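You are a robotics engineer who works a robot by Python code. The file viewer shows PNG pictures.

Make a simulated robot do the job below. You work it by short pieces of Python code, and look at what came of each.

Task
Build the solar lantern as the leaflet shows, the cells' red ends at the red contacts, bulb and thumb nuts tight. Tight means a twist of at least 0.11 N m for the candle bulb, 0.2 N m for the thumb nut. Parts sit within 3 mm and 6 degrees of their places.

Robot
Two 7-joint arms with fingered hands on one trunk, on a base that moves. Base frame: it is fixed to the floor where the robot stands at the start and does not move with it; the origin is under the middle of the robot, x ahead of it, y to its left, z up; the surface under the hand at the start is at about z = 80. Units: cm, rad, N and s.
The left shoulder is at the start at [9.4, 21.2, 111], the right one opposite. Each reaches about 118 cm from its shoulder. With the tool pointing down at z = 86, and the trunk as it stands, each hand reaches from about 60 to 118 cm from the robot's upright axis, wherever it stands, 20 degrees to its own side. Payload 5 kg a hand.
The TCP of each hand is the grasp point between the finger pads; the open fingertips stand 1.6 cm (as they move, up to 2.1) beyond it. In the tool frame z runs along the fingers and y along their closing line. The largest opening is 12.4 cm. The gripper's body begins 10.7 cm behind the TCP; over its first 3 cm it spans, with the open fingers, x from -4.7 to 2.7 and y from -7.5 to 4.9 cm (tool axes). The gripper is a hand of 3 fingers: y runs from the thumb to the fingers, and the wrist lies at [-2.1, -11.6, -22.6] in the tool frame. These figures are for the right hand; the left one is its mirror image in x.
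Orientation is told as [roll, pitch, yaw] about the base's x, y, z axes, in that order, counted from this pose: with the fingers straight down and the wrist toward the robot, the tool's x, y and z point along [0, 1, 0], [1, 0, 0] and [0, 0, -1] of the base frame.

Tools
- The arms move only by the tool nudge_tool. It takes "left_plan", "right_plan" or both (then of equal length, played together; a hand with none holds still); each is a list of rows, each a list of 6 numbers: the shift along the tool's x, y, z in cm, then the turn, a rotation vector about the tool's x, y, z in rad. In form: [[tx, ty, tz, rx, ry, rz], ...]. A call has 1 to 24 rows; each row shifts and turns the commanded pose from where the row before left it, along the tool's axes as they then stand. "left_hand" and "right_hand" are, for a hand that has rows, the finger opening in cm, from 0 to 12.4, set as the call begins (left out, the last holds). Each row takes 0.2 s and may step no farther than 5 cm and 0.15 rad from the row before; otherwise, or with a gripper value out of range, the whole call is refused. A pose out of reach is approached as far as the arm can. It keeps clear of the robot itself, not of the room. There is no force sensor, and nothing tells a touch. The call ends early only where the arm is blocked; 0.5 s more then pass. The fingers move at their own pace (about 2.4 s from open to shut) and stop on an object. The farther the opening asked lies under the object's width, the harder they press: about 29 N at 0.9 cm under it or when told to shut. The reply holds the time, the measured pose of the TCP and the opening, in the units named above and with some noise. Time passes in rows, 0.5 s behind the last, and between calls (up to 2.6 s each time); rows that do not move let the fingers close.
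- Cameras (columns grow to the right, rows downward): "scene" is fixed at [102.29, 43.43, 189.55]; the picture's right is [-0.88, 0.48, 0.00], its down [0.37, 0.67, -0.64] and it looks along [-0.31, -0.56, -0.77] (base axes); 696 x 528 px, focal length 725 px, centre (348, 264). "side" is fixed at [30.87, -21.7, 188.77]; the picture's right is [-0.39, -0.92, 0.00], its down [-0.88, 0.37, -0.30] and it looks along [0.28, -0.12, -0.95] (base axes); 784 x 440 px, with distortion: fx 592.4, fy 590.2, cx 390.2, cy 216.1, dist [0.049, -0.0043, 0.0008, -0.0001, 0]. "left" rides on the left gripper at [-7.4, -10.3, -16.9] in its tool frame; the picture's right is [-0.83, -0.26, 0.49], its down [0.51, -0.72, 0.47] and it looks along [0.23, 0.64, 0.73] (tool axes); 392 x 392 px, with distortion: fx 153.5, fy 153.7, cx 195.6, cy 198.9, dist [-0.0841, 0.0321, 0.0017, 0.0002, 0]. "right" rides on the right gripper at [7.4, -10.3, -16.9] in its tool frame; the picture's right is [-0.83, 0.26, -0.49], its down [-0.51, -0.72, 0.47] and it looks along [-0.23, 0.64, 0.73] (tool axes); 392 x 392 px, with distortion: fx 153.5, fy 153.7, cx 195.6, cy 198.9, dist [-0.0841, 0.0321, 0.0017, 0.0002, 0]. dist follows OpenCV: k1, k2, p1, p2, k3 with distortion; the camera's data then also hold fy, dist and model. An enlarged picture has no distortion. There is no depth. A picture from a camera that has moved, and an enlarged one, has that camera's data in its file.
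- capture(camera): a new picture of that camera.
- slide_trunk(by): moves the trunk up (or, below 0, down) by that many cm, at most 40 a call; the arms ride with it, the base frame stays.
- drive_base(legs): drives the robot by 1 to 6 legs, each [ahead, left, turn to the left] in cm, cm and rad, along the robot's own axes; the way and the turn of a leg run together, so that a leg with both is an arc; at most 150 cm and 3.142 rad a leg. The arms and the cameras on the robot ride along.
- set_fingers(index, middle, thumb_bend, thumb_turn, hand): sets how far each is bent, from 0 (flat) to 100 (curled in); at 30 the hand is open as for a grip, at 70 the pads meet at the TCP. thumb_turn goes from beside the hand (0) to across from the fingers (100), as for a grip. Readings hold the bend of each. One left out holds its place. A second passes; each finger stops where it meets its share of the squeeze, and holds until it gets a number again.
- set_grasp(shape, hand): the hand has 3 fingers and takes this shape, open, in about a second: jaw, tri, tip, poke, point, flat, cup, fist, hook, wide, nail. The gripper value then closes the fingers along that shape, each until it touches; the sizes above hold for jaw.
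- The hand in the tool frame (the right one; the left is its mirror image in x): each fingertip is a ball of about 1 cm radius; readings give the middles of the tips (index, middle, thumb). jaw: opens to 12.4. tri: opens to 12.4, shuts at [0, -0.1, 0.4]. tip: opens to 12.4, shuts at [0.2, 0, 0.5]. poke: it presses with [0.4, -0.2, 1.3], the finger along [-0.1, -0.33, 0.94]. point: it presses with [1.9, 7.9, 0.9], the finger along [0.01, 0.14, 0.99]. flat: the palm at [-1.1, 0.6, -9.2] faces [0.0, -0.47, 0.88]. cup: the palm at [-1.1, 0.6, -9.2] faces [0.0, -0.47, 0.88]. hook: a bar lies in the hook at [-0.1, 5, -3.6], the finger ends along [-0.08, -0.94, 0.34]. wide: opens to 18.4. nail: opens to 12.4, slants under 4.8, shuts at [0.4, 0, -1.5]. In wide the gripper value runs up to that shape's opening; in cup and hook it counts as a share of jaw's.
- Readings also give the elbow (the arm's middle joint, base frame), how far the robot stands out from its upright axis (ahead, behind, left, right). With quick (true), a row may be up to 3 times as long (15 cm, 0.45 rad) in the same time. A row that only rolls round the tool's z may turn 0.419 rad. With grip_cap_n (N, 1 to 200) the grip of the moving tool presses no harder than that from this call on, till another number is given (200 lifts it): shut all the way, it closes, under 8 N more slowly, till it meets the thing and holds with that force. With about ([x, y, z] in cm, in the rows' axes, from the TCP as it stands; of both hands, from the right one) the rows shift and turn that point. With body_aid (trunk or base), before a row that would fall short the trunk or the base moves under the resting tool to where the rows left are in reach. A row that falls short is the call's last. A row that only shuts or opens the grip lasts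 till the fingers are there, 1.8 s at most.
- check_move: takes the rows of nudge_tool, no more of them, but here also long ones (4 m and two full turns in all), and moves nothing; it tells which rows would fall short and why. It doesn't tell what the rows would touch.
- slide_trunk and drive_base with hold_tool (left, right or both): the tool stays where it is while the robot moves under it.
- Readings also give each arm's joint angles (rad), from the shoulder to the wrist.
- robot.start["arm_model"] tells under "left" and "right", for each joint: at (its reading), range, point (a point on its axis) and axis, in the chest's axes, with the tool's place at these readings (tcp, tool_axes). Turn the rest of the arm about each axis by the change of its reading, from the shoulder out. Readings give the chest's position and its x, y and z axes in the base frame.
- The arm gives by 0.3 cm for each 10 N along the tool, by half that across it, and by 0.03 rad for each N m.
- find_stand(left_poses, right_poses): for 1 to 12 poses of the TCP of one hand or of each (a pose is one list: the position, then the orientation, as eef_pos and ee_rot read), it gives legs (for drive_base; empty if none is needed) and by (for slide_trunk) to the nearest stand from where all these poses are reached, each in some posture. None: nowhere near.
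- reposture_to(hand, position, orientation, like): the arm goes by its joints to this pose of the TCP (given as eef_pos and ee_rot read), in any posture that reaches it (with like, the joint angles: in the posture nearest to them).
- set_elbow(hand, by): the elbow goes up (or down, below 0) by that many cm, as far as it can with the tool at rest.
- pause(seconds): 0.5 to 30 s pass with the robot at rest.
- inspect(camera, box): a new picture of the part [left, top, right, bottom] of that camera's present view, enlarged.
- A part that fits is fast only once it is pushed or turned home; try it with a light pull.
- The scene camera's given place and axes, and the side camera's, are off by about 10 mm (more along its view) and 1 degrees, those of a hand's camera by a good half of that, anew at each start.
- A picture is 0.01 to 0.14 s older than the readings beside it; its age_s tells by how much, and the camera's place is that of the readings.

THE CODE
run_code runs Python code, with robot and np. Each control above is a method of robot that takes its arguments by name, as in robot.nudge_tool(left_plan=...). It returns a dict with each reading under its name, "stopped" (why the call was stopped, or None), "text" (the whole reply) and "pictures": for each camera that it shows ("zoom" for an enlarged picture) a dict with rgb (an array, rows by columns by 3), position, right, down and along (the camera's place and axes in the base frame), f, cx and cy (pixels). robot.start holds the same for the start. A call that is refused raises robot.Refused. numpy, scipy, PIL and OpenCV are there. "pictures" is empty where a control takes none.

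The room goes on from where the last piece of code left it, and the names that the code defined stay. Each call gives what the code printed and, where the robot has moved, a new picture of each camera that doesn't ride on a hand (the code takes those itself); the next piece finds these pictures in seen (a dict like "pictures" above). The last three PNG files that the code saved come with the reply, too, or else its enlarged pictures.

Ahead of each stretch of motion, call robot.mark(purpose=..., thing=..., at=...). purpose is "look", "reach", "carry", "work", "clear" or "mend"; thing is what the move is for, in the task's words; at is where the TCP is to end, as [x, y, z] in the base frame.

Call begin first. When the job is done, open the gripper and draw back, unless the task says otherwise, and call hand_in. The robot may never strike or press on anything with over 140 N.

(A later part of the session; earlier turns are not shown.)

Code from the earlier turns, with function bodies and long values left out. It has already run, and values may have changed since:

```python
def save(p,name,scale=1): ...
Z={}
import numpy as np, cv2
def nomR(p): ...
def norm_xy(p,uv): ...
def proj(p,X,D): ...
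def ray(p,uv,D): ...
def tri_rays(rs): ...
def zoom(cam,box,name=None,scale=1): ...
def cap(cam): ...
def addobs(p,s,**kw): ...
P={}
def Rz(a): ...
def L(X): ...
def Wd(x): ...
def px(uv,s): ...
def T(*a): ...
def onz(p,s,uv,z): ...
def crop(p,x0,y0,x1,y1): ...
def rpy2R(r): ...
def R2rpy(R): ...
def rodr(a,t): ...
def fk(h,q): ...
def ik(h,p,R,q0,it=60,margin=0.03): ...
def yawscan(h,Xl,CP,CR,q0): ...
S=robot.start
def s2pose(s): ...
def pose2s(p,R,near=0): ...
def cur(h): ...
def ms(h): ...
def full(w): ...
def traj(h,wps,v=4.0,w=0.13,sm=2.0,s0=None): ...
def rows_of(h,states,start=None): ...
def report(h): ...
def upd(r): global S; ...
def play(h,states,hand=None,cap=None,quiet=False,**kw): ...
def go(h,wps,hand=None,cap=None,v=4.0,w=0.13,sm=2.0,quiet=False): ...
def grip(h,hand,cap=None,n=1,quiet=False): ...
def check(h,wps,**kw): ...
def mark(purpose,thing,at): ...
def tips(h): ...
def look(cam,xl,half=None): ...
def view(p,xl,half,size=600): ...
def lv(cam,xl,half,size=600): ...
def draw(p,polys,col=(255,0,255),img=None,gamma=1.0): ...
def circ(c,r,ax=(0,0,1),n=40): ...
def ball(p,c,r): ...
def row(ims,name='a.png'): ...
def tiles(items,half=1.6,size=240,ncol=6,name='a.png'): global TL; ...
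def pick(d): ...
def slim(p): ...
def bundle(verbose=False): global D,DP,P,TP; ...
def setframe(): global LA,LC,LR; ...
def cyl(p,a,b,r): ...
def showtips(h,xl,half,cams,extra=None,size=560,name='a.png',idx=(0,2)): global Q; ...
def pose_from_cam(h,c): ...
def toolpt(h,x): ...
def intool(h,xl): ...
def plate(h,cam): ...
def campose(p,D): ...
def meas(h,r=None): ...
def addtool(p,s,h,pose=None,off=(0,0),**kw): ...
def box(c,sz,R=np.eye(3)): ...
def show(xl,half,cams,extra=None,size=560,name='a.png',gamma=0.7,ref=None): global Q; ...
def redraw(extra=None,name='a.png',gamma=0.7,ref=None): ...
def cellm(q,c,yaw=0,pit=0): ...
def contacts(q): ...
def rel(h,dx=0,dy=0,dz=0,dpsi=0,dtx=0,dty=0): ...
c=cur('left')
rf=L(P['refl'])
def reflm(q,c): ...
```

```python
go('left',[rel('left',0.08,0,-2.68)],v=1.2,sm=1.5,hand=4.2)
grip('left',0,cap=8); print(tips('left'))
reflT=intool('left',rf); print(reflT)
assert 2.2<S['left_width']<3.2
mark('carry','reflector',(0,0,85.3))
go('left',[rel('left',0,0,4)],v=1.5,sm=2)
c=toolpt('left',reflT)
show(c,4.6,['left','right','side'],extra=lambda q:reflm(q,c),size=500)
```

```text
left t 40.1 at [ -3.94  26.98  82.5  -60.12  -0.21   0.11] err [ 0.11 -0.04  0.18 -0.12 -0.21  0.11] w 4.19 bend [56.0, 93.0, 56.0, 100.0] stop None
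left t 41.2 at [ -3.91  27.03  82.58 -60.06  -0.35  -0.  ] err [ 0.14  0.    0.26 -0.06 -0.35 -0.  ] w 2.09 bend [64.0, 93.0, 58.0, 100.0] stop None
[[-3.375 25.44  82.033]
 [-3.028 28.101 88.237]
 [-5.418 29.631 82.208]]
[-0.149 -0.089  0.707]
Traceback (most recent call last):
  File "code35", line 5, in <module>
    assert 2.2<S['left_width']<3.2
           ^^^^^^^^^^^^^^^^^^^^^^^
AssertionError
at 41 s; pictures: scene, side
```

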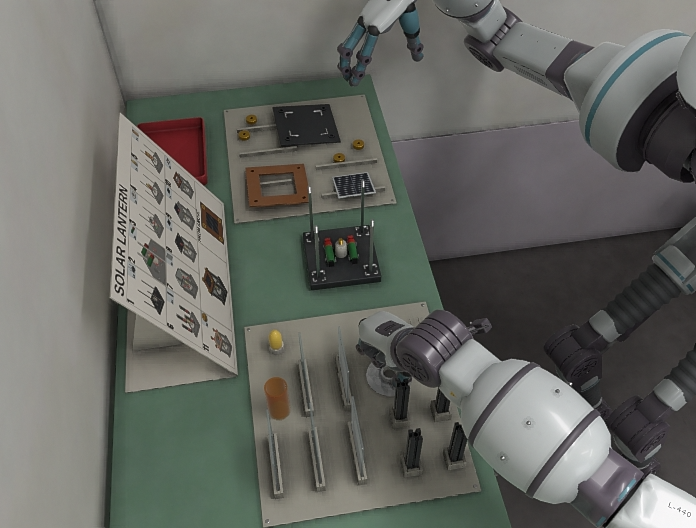

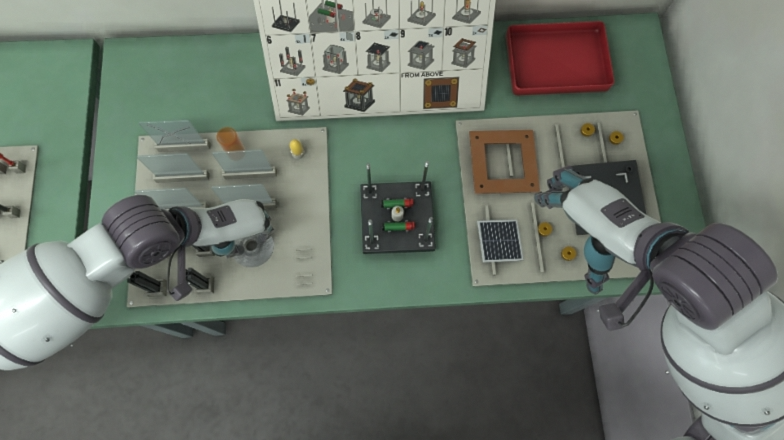

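```python
print(S['left_fingertips'])
show(rf,4.2,['left','right','side'],extra=lambda q:reflm(q,rf),size=560)
```

```text
[[-0.33, 1.64, 0.56], [1.28, -0.46, -5.66], [-0.01, -3.01, 0.36]]
at 41 s; pictures: a.png
```

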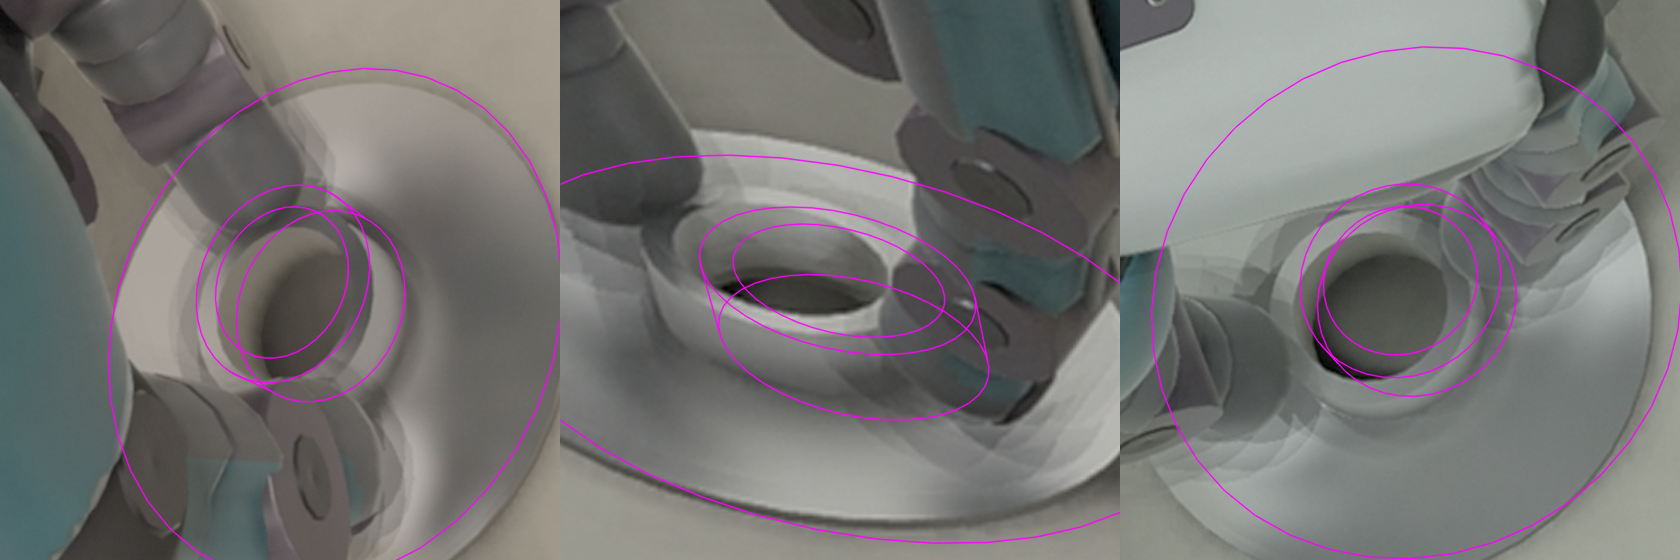

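```python
mark('carry','reflector',(0,0,85.3))
go('left',[rel('left',0,0,4)],v=1.2,sm=2); print(S['left_fingertips'])
c=toolpt('left',[-0.15,-0.6,0.6])
show(c,4.6,['left','right','side'],extra=lambda q:reflm(q,c),size=520)
```

```text
left t 42.9 at [ -4.01  27.04  86.4  -60.08  -0.05   0.07] err [ 0.04  0.01  0.08 -0.08 -0.05  0.07] w 2.14 bend [65.0, 100.0, 59.0, 100.0] stop None
[[-0.31, 1.6, 0.51], [1.31, -0.32, -7.16], [-0.06, -2.87, 0.38]]
at 43 s; pictures: scene, side, a.png
```

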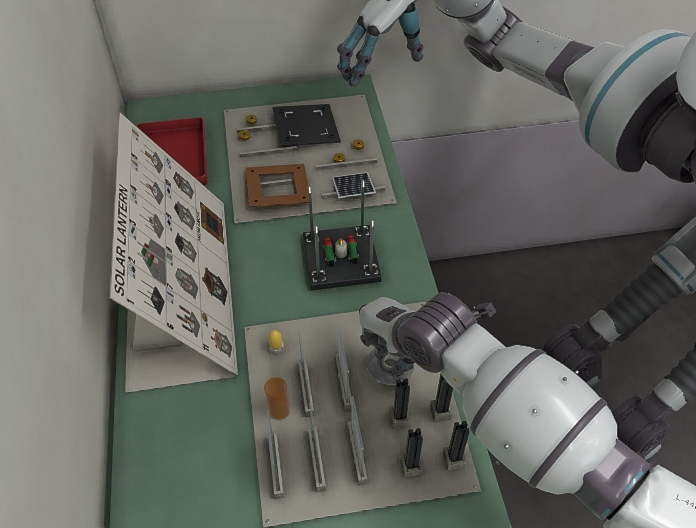

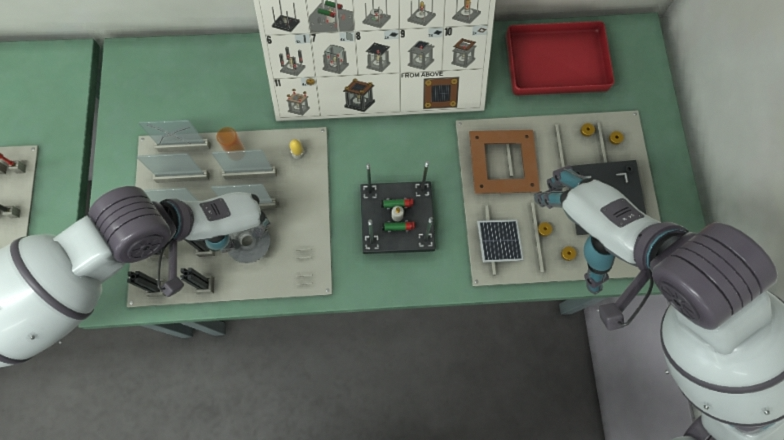

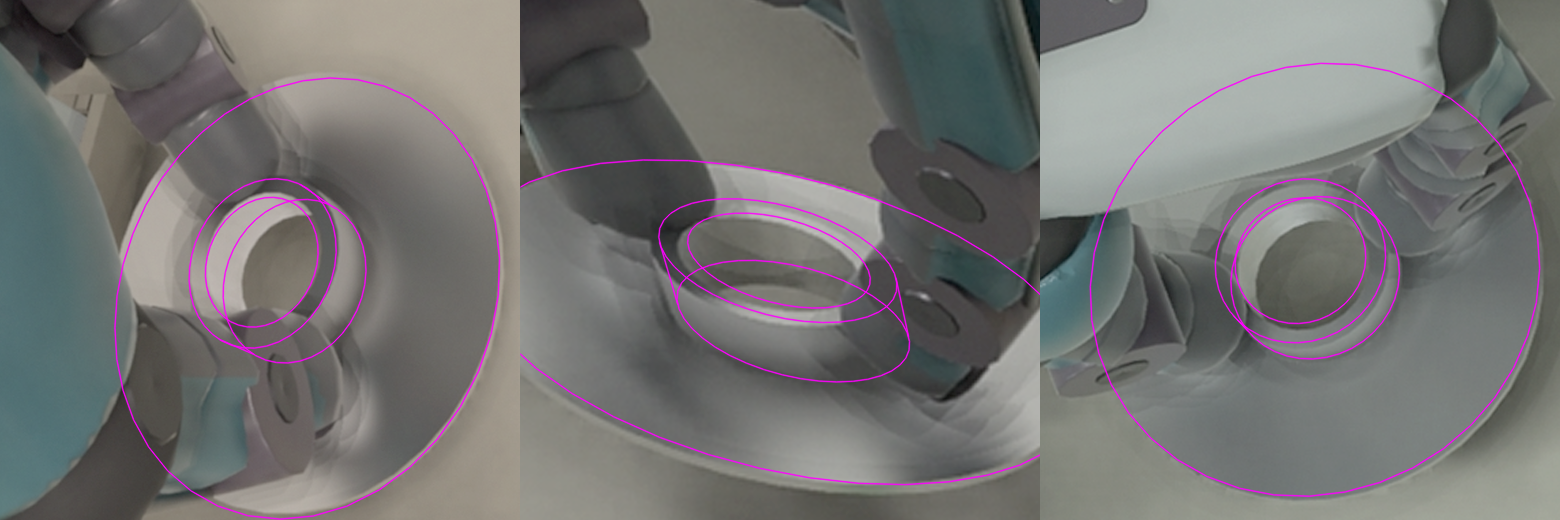

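```python
go('left',[rel('left',0,0,6),(-3,18,99.5,-72),(0.1,0.5,100.3,-90),(0.15,-0.6,96,-90),(0.15,-0.6,87.8,-90)],v=[3,4,4,3,2.2],sm=2.5)
c=toolpt('left',[-0.18,-0.6,0.68]); print(c)
def sock(q): return cyl(q,(0,0,85.2),(0,0,82.2),1.1)+cyl(q,(0,0,85.2),(0,0,86.27),.4)
show(c-[0,0,1],4.6,['left','right','side'],extra=lambda q:reflm(q,c),size=620,ref=sock)
```

```text
left t 46.9 at [  0.23  -0.42  87.79 -89.83   0.02   0.02] err [ 0.08  0.18 -0.01  0.17  0.02  0.02] w 2.0 bend [64.0, 100.0, 60.0, 100.0] stop None
[ 0.049  0.176 87.111]
at 47 s; pictures: scene, side, a.png
```

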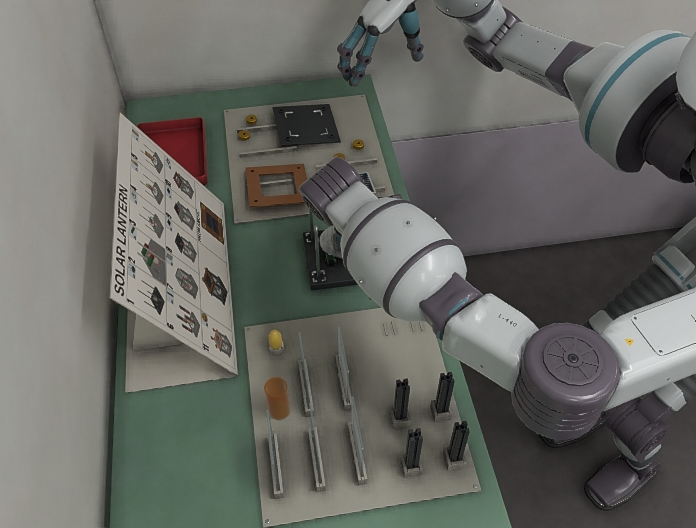

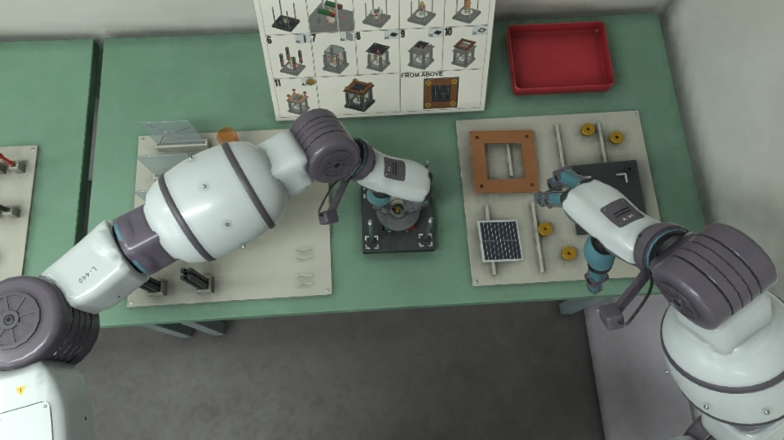

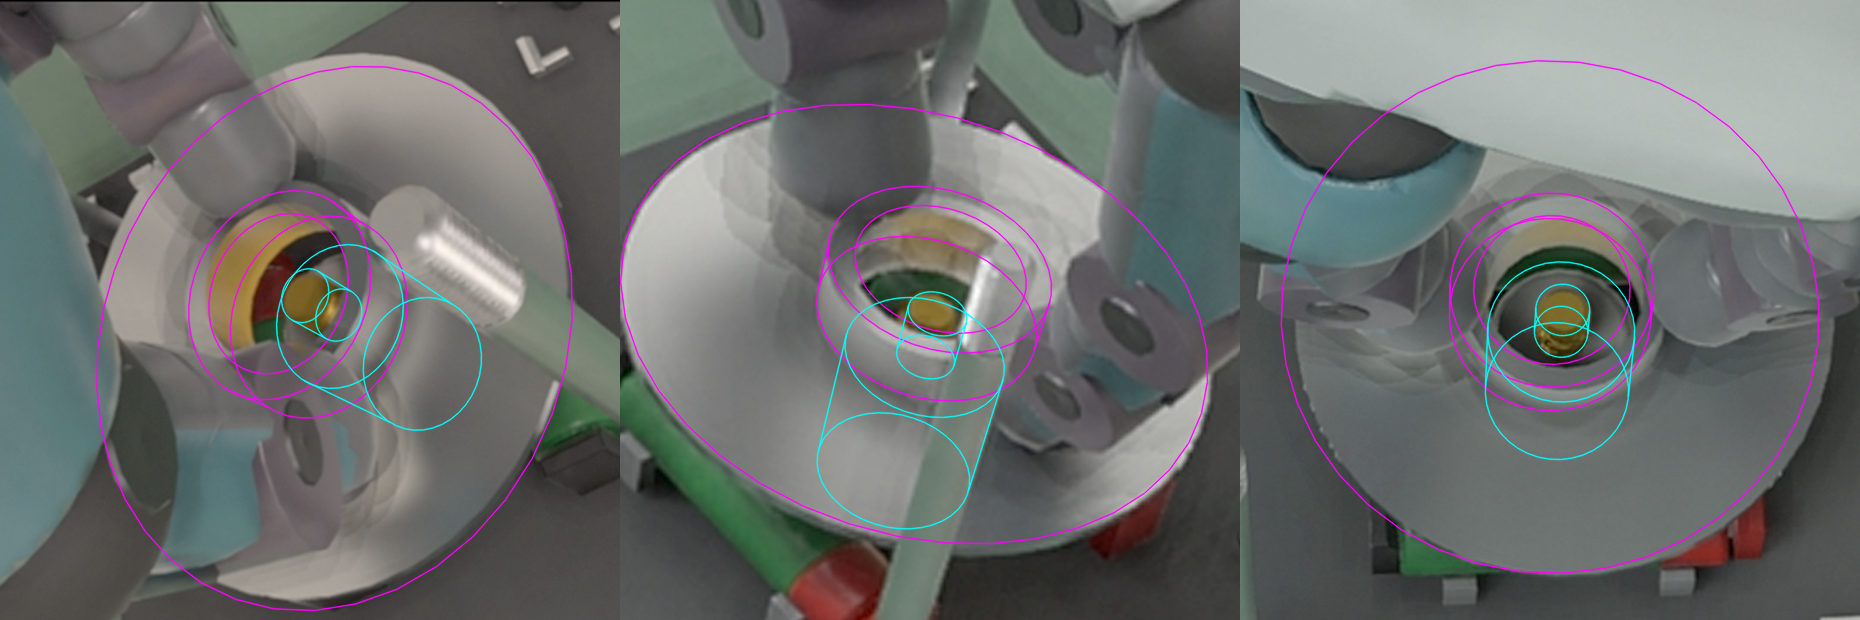

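```python
go('left',[rel('left',-0.02,0.03,-0.4),rel('left',-0.02,0.03,-2.25)],v=0.45,sm=1.2)
c=np.array([0,0,84.98])
show(c-[0,0,1],4.6,['left','right','side'],extra=lambda q:reflm(q,c),size=520)
```

```text
left t 48.7 at [  0.22  -0.47  85.6  -89.79   0.07   0.03] err [0.09 0.1  0.05 0.21 0.07 0.03] w 2.0 bend [64.0, 100.0, 60.0, 100.0] stop None
at 49 s; pictures: scene, side, a.png
```

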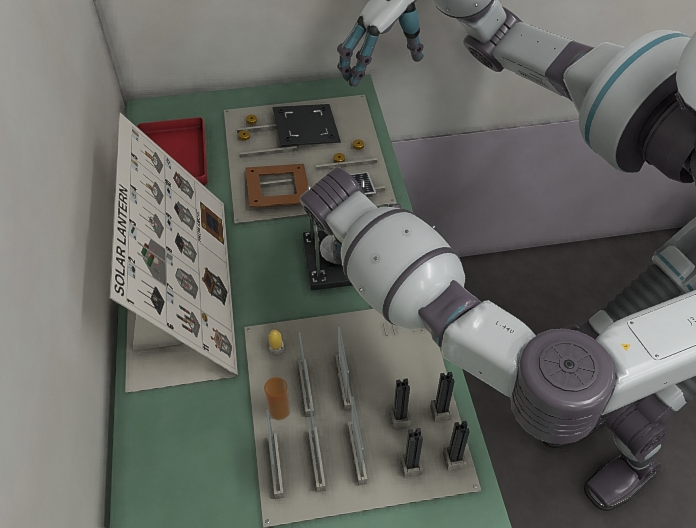

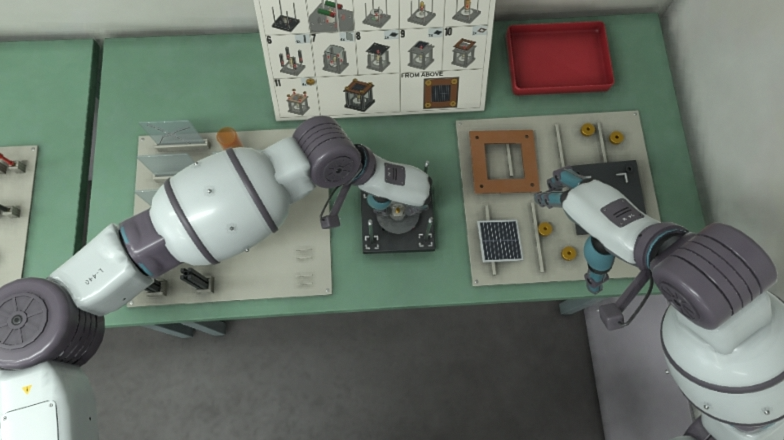

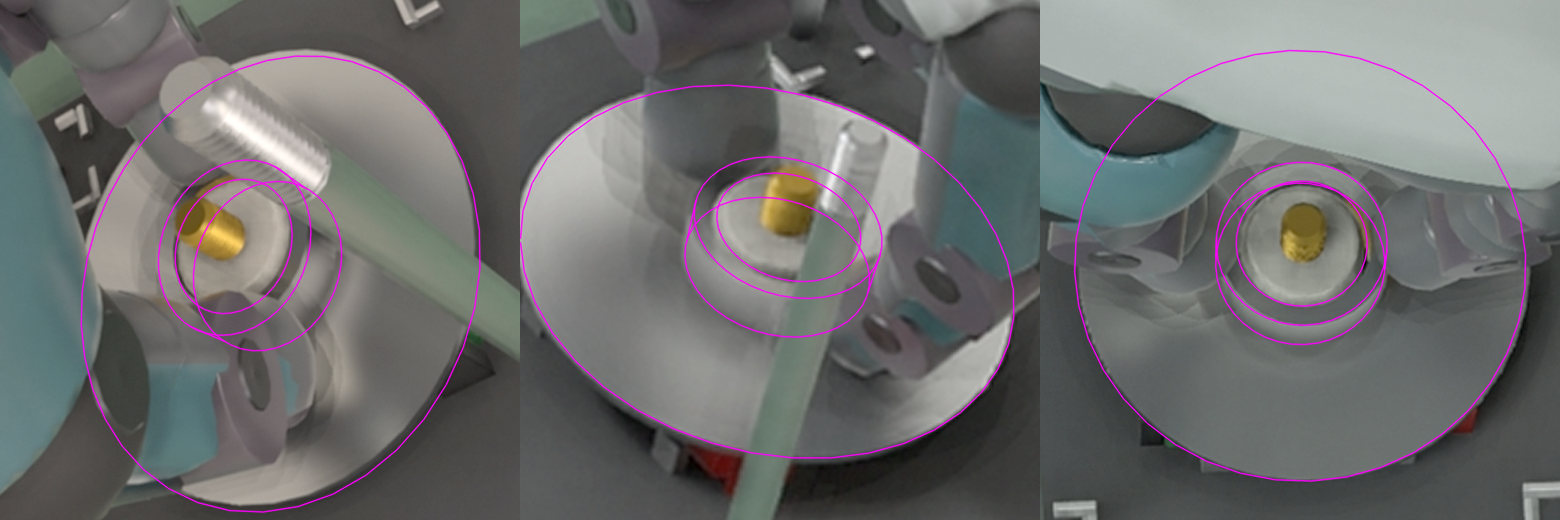

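```python
mark('work','reflector',(0.15,-0.6,85.2))
go('left',[rel('left',0,0,-0.4)],v=0.4,sm=1)
bl=L(P['bulb']); print(bl)
def bulbm(q,c,zb=-5.62):
    c=np.array(c,float)
    return cyl(q,c+[0,0,zb],c+[0,0,zb+1.2],1.1)+cyl(q,c+[0,0,zb+1.2],c+[0,0,-1.8],0.95)+[[c]]
show(bl-[0,0,2.8],3.6,['right','side','scene'],extra=lambda q:bulbm(q,bl),size=520)
```

```text
left t 49.2 at [  0.21  -0.48  85.58 -89.78  -0.04   0.01] err [ 0.08  0.09  0.43  0.22 -0.04  0.01] w 2.01 bend [64.0, 100.0, 60.0, 100.0] stop None
[14.257 18.882 86.176]
at 49 s; pictures: scene, side, a.png
```

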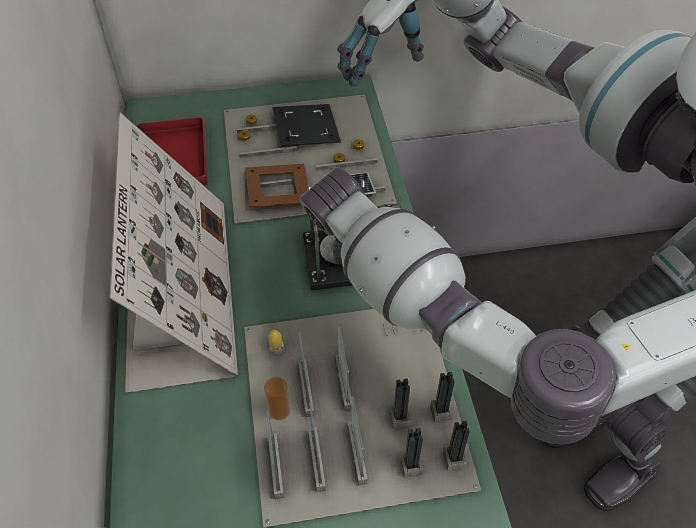

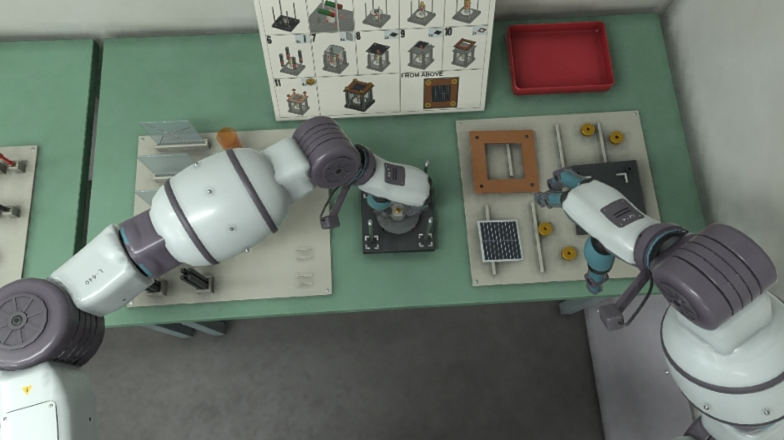

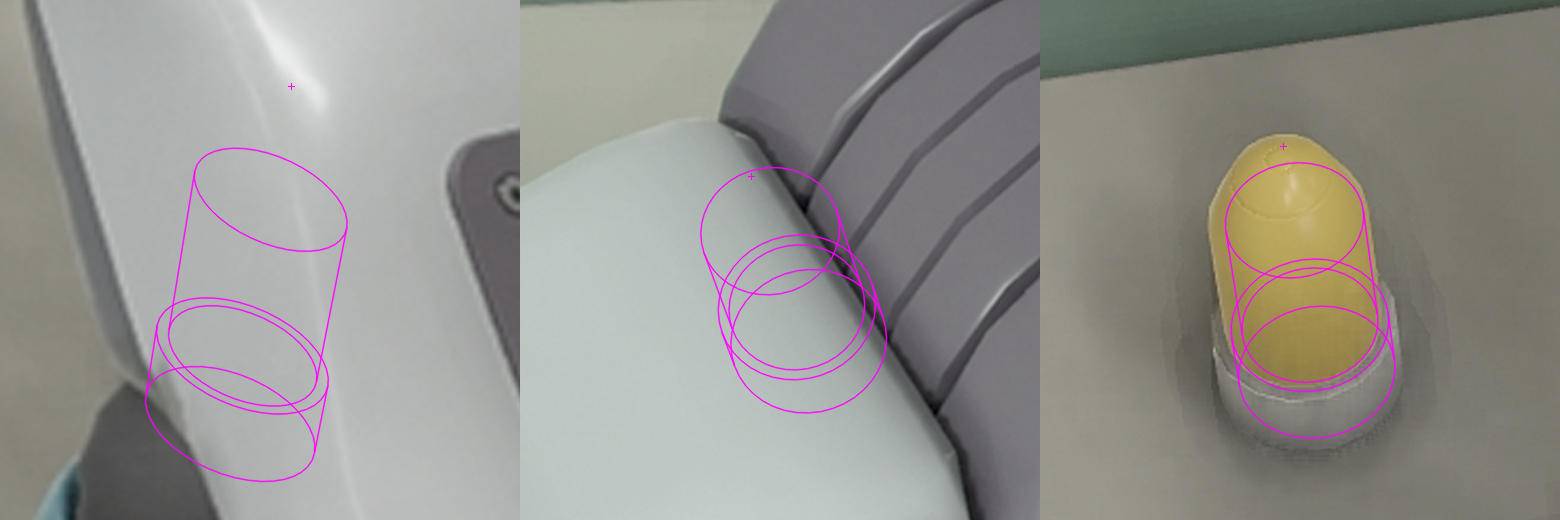

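```python
def bulbm(q,c,r1=1.29,r2=1.08):
    c=np.array(c,float) # centre of its underside
    return cyl(q,c,c+[0,0,1.05],r1)+cyl(q,c+[0,0,1.05],c+[0,0,3.9],r2)+[[c+[0,0,5.5]]]
bb=np.array([14.33,18.93,80.55])
ims=[]
for k in ['l4_side','l_scene','base_right','L0c']:
    q=view(Z[k],bb+[0,0,2.7],3.4,400); ims.append(draw(q,bulbm(q,bb),gamma=.7))
row(ims,'b.png')
t=ms('left')[:3]
def rings(q): return [circ(t+[0,0,7],6.77),circ(t+[0,0,7],6.0)]+[[t+[0,0,z]] for z in range(0,12)]+[[t+[0,y,z]] for y in(-6,-5,5,6,7) for z in (3,5,7,9)]
show(t+[0,0,6],10,['right','side'],extra=rings,size=760)
```

```text
at 49 s; pictures: b.png, a.png
```

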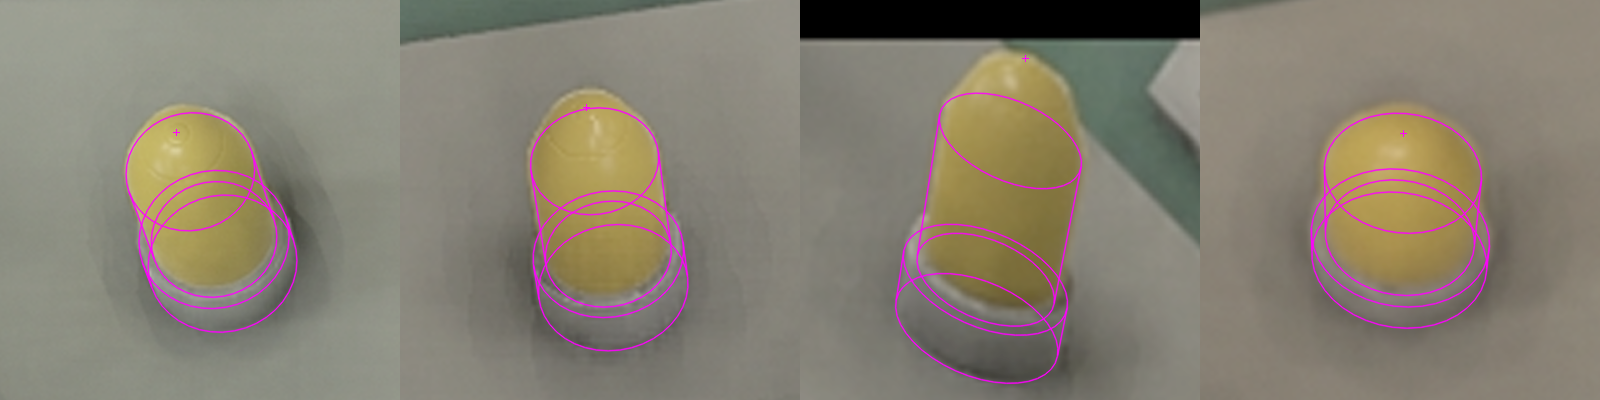

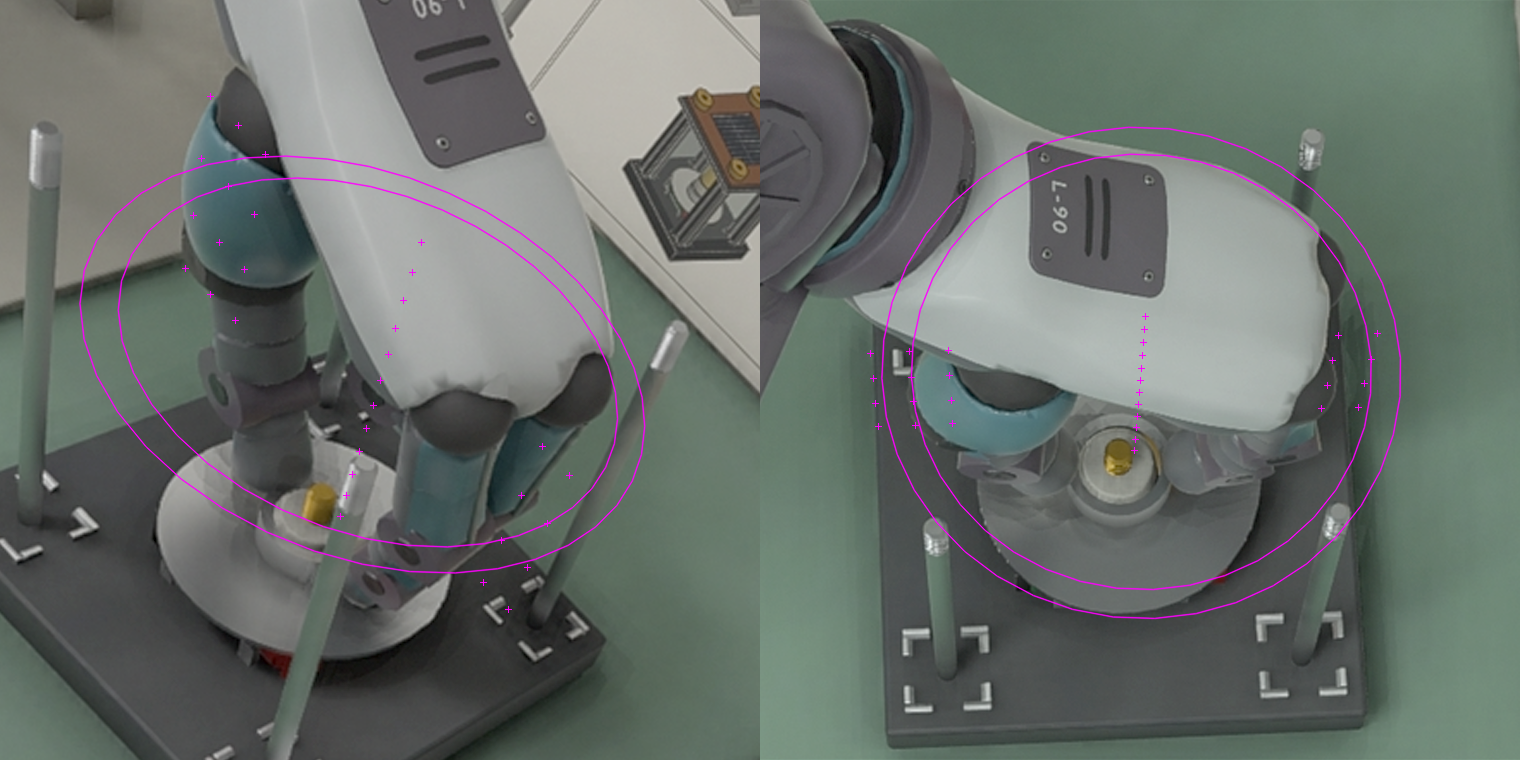

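```python
mark('clear','reflector',(4,7,101))
c=cur('left')
play('left',[rel('left',0,0,0.3),rel('left',0,0,0.45),rel('left',0,0,0.5)],hand=4.2,quiet=True)
go('left',[(c[0],c[1],99.5,-90),(6,9,102,-45)],v=4,sm=2,quiet=True)
mark('reach','candle bulb',(14.33,18.93,84.2))
upd(robot.set_grasp(shape='tri',hand='left'))
go('left',[(13,17.5,101,15),(14.3,18.9,96,30),(14.3,18.9,89,30)],hand=4.0,v=[4,3,2.2],sm=2.5)
print(S['text'].split('right_eef')[0], [l for l in S['text'].split('\n') if 'allow' in l])
rf2=np.array([0,0,84.95])
row([draw(q,reflm(q,rf2),gamma=.7) for q in [lv(c,(0,0,84.5),4.6,400) for c in('right','side','scene')]],'b.png')
show(bb+[0,0,5],6,['left','right','scene'],extra=lambda q:bulbm(q,bb)+[ball(q,t,.9) for t in tips('left')],size=520)
```

```text
left t 57.8 at [14.3  18.95 89.   30.11  0.01  0.14] err [0.   0.05 0.   0.11 0.01 0.14] w 4.04 bend [57.0, 57.0, 57.0, 100.0] stop None
time_s: 57.8
left_eef_pos: [80.37, -23.89, 88.94]
left_ee_rot: [0.002, 0.002, 0.169]
left_width: 4.04
left_shape: tri
left_bend: [57.0, 57.0, 57.0, 100.0]
left_fingertips: [[-1.2, 2.92, 0.5], [1.17, 2.98, 0.5], [-0.05, -3.02, 0.28]]
left_joint angles: [2.471, -0.023, -1.932, 1.422, 1.257, -1.292, 1.703]
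left_elbow: [55.33, 16.57, 123.44]
 ["left joints allow a turn about the tool's z of: [2.793, -1.396]"]
at 58 s; pictures: scene, side, b.png, a.png
```

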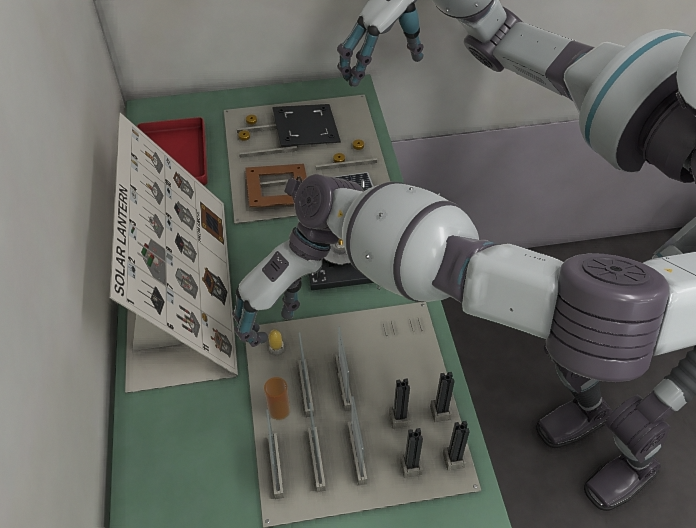

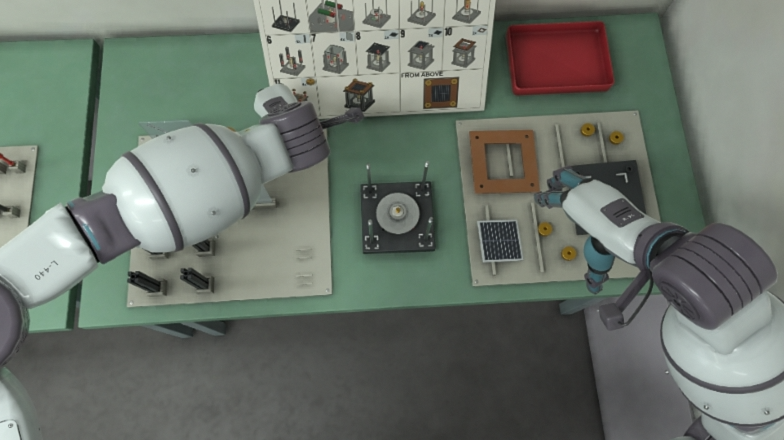

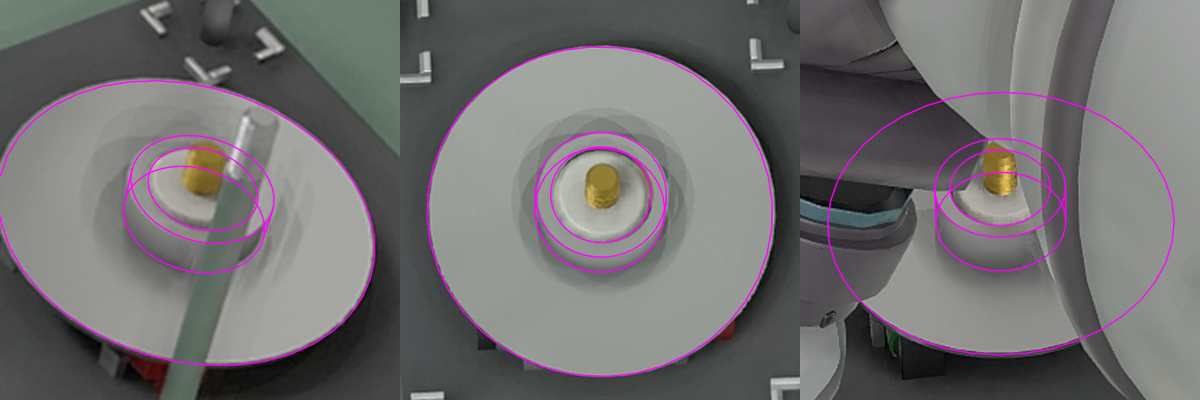

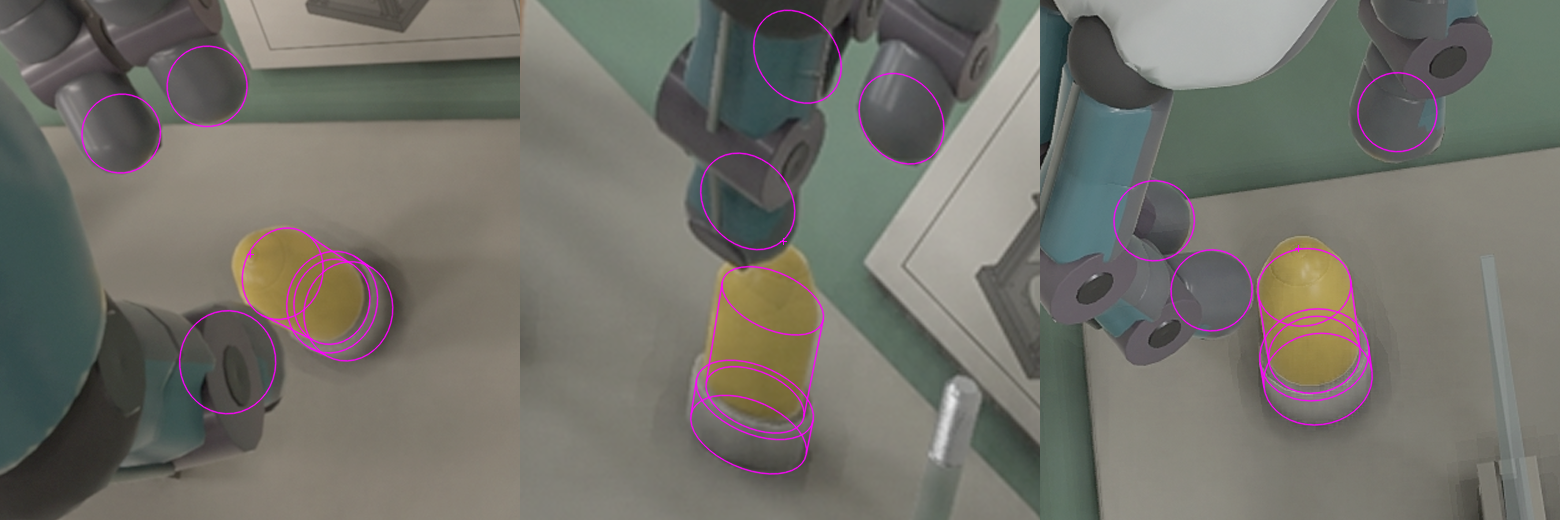

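```python
def at_obj(xl,psi,off,tx=0,ty=0):
    """state that puts the tool-frame point off at the L point xl"""
    s=np.array([*xl,psi,tx,ty],float); p,R=s2pose(s); s[:3]=L(p-R@np.array(off,float)); return s
go('left',[at_obj(bb+[-0.02,-0.03,3.3],30,(0,0.25,0.42))],hand=3.4,v=1.8,sm=2)
grip('left',0,cap=12); print(S['left_fingertips'])
show(bb+[0,0,3],4,['left','right','scene'],extra=lambda q:bulbm(q,bb),size=450)
```

```text
left t 59.2 at [14.26 18.75 84.34 30.13  0.01  0.15] err [ 0.16 -0.02  0.07  0.13  0.01  0.15] w 3.49 bend [59.0, 59.0, 59.0, 100.0] stop None
left t 60.7 at [14.25 18.79 84.36 30.13  0.01  0.14] err [0.16 0.01 0.09 0.13 0.01 0.14] w 1.25 bend [66.0, 66.0, 66.0, 100.0] stop None
[[-1.15, 1.62, 0.4], [1.21, 1.56, 0.5], [0.03, -1.84, 0.41]]
at 61 s; pictures: scene, side, a.png
```

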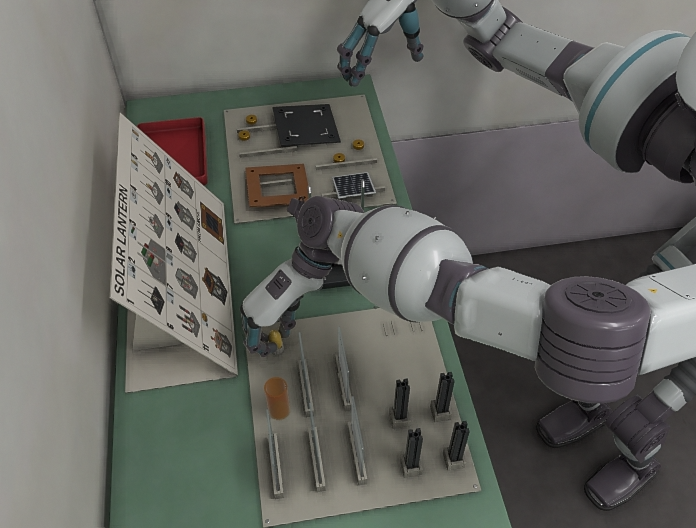

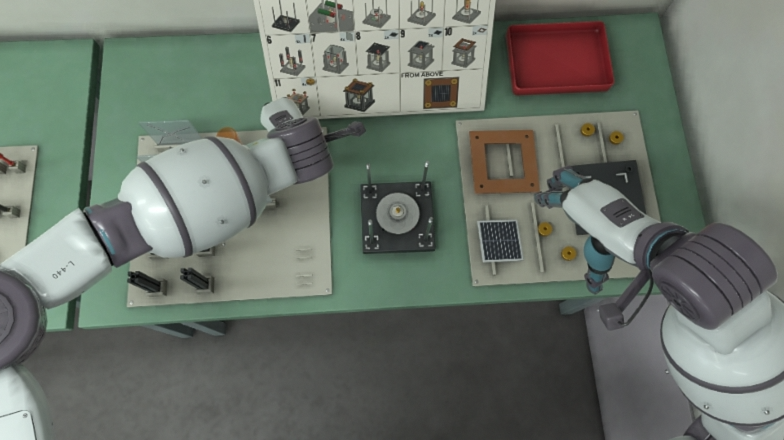

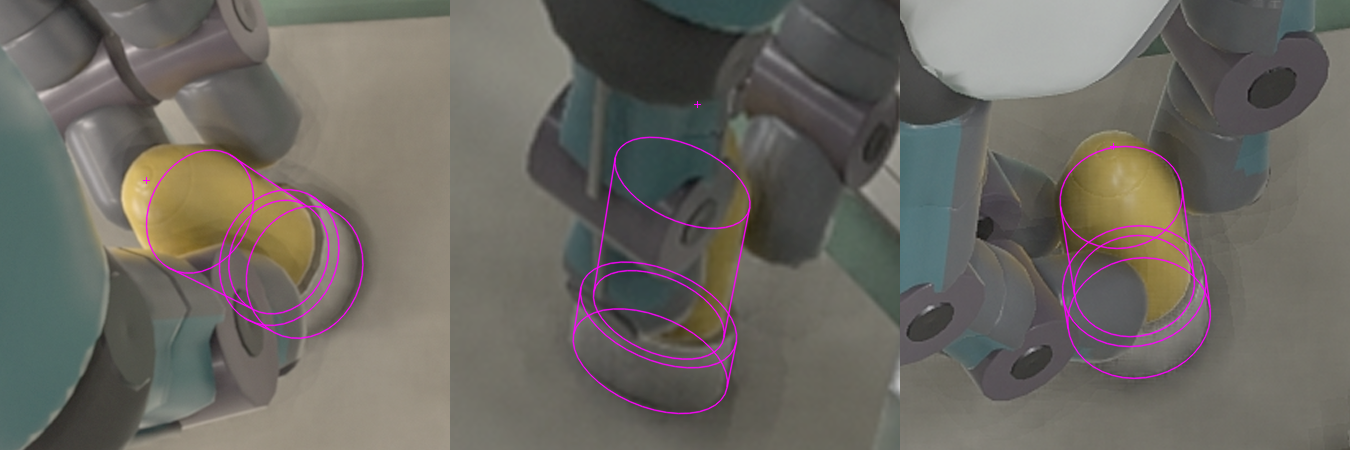

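```python
BO=np.array([0,0.22,3.74])
w=[rel('left',0,0,7),(11,14,100.8,30),(0.6,0.8,101.5,30),at_obj((0,0,93),30,BO),at_obj((0,0,86.8),30,BO)]
txt=robot.check_move(left_plan=rows_of('left',w+[at_obj((0,0,86),a,BO) for a in(30,0,-30,-60,-90,-120,-150)]))['text']; print(txt)
if txt.startswith('every'):
    mark('carry','candle bulb',w[-1])
    go('left',w,v=[3,4,4,3,2],sm=2.5)
    print([l for l in S['text'].split('\n') if 'allow' in l or 'left_elbow' in l or 'left_joint' in l])
    c=np.array([0,0,86.8])
    show(c+[0,0,1],3.6,['left','right','scene','side'],extra=lambda q:bulbm(q,c),ref=sock,size=480)
```

```text
Traceback (most recent call last):
  File "code44", line 4, in <module>
    txt=robot.check_move(left_plan=rows_of('left',w+[at_obj((0,0,86),a,BO) for a in(30,0,-30,-60,-90,-120,-150)]))['text']; print(txt)
                                   ~~~~~~~^^^^^^^^^^^^^^^^^^^^^^^^^^^^^^^^^^^^^^^^^^^^^^^^^^^^^^^^^^^^^^^^^^^^^^^
IndexError: tuple index out of range
at 61 s; pictures: none, as the robot has not moved
```

```python
def chk(h,ws):
    txt=robot.check_move(**{h+'_plan':rows_of(h,[full(x) for x in ws])})['text']; print(txt.split('\n'+h+' fingertips')[0]); return txt.startswith('every')
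def info(h): print([l for l in S['text'].split('\n') if (h in l and 'allow' in l) or h+'_elbow' in l or h+'_joint' in l or 'chest pos' in l])
if chk('left',w+[at_obj((0,0,86),a,BO) for a in(30,0,-30,-60,-90,-120,-150)]):
    mark('carry','candle bulb',w[-1])
    go('left',w,v=[3,4,4,3,2],sm=2.5); info('left')
    c=np.array([0,0,86.8])
    show(c+[0,0,1],3.6,['left','right','scene','side'],extra=lambda q:bulbm(q,c),ref=sock,size=480)
```

```text
every row is in reach
left t 64.6 at [-0.09 -0.11 90.56 29.97 -0.05  0.14] err [ 0.1   0.    0.02 -0.03 -0.05  0.14] w 1.29 bend [67.0, 66.0, 65.0, 100.0] stop None
['left_joint angles: [2.316, -0.223, -1.639, 1.585, 1.108, -1.723, 1.95]', 'left_elbow: [54.99, 7.1, 116.95]', "left joints allow a turn about the tool's z of: [3.491, -0.698]", 'chest position: [7.84, 0.06, 111.96]']
at 65 s; pictures: scene, side, a.png
```

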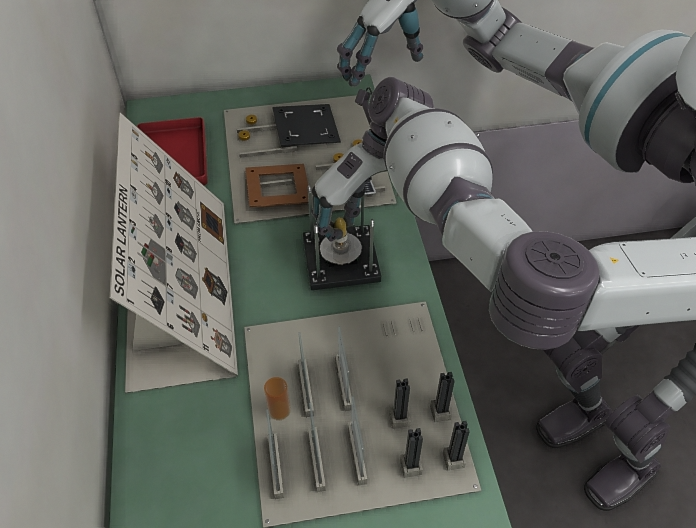

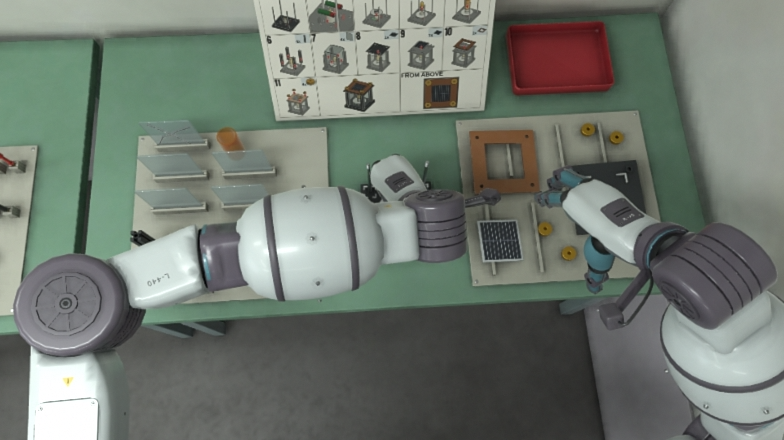

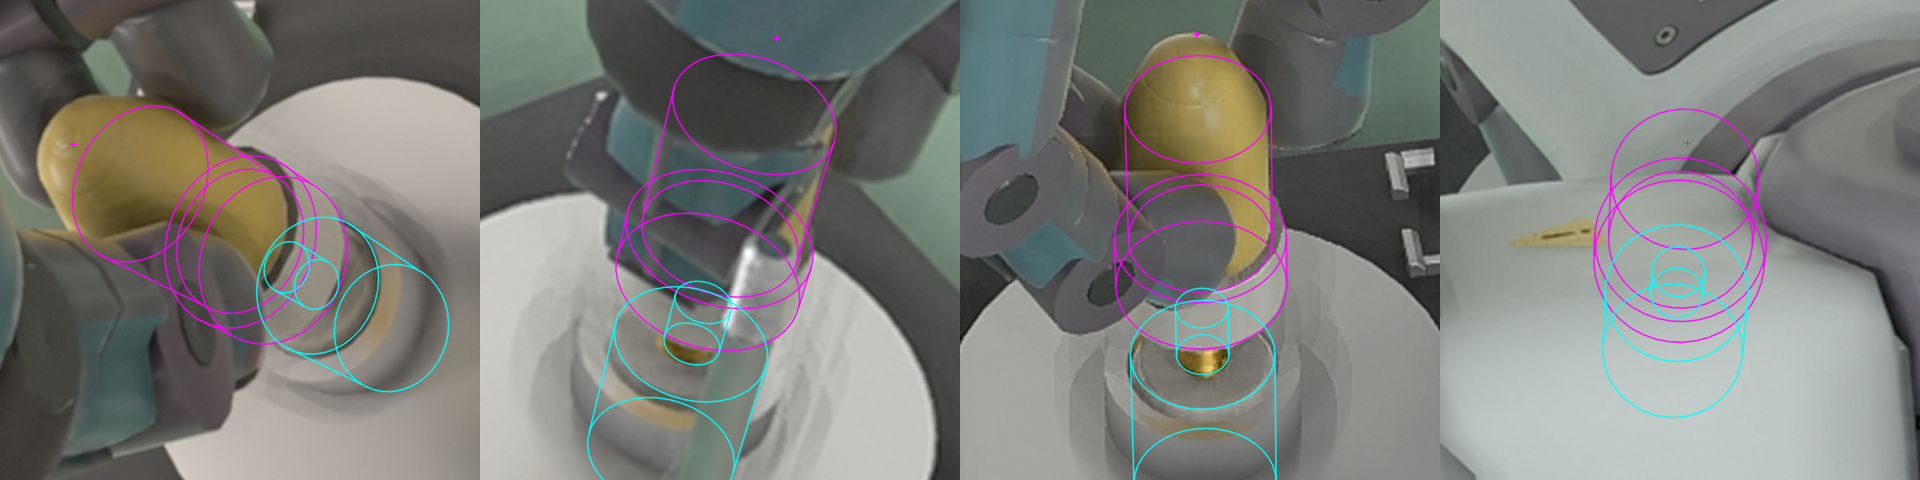

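```python
go('left',[at_obj((0,0,85.75),30,BO)],v=0.3,sm=1)
c=np.array([0,0,ms('left')[2]-3.76]); print(c)
show(c+[0,0,1],3.2,['left','right','scene'],extra=lambda q:bulbm(q,c)[:2],size=480)
```

```text
left t 66.1 at [-0.04 -0.21 89.4  30.13 -0.03  0.18] err [ 0.15 -0.1  -0.09  0.13 -0.03  0.18] w 1.43 bend [67.0, 67.0, 65.0, 100.0] stop None
[ 0.     0.    85.637]
at 66 s; pictures: scene, side, a.png
```

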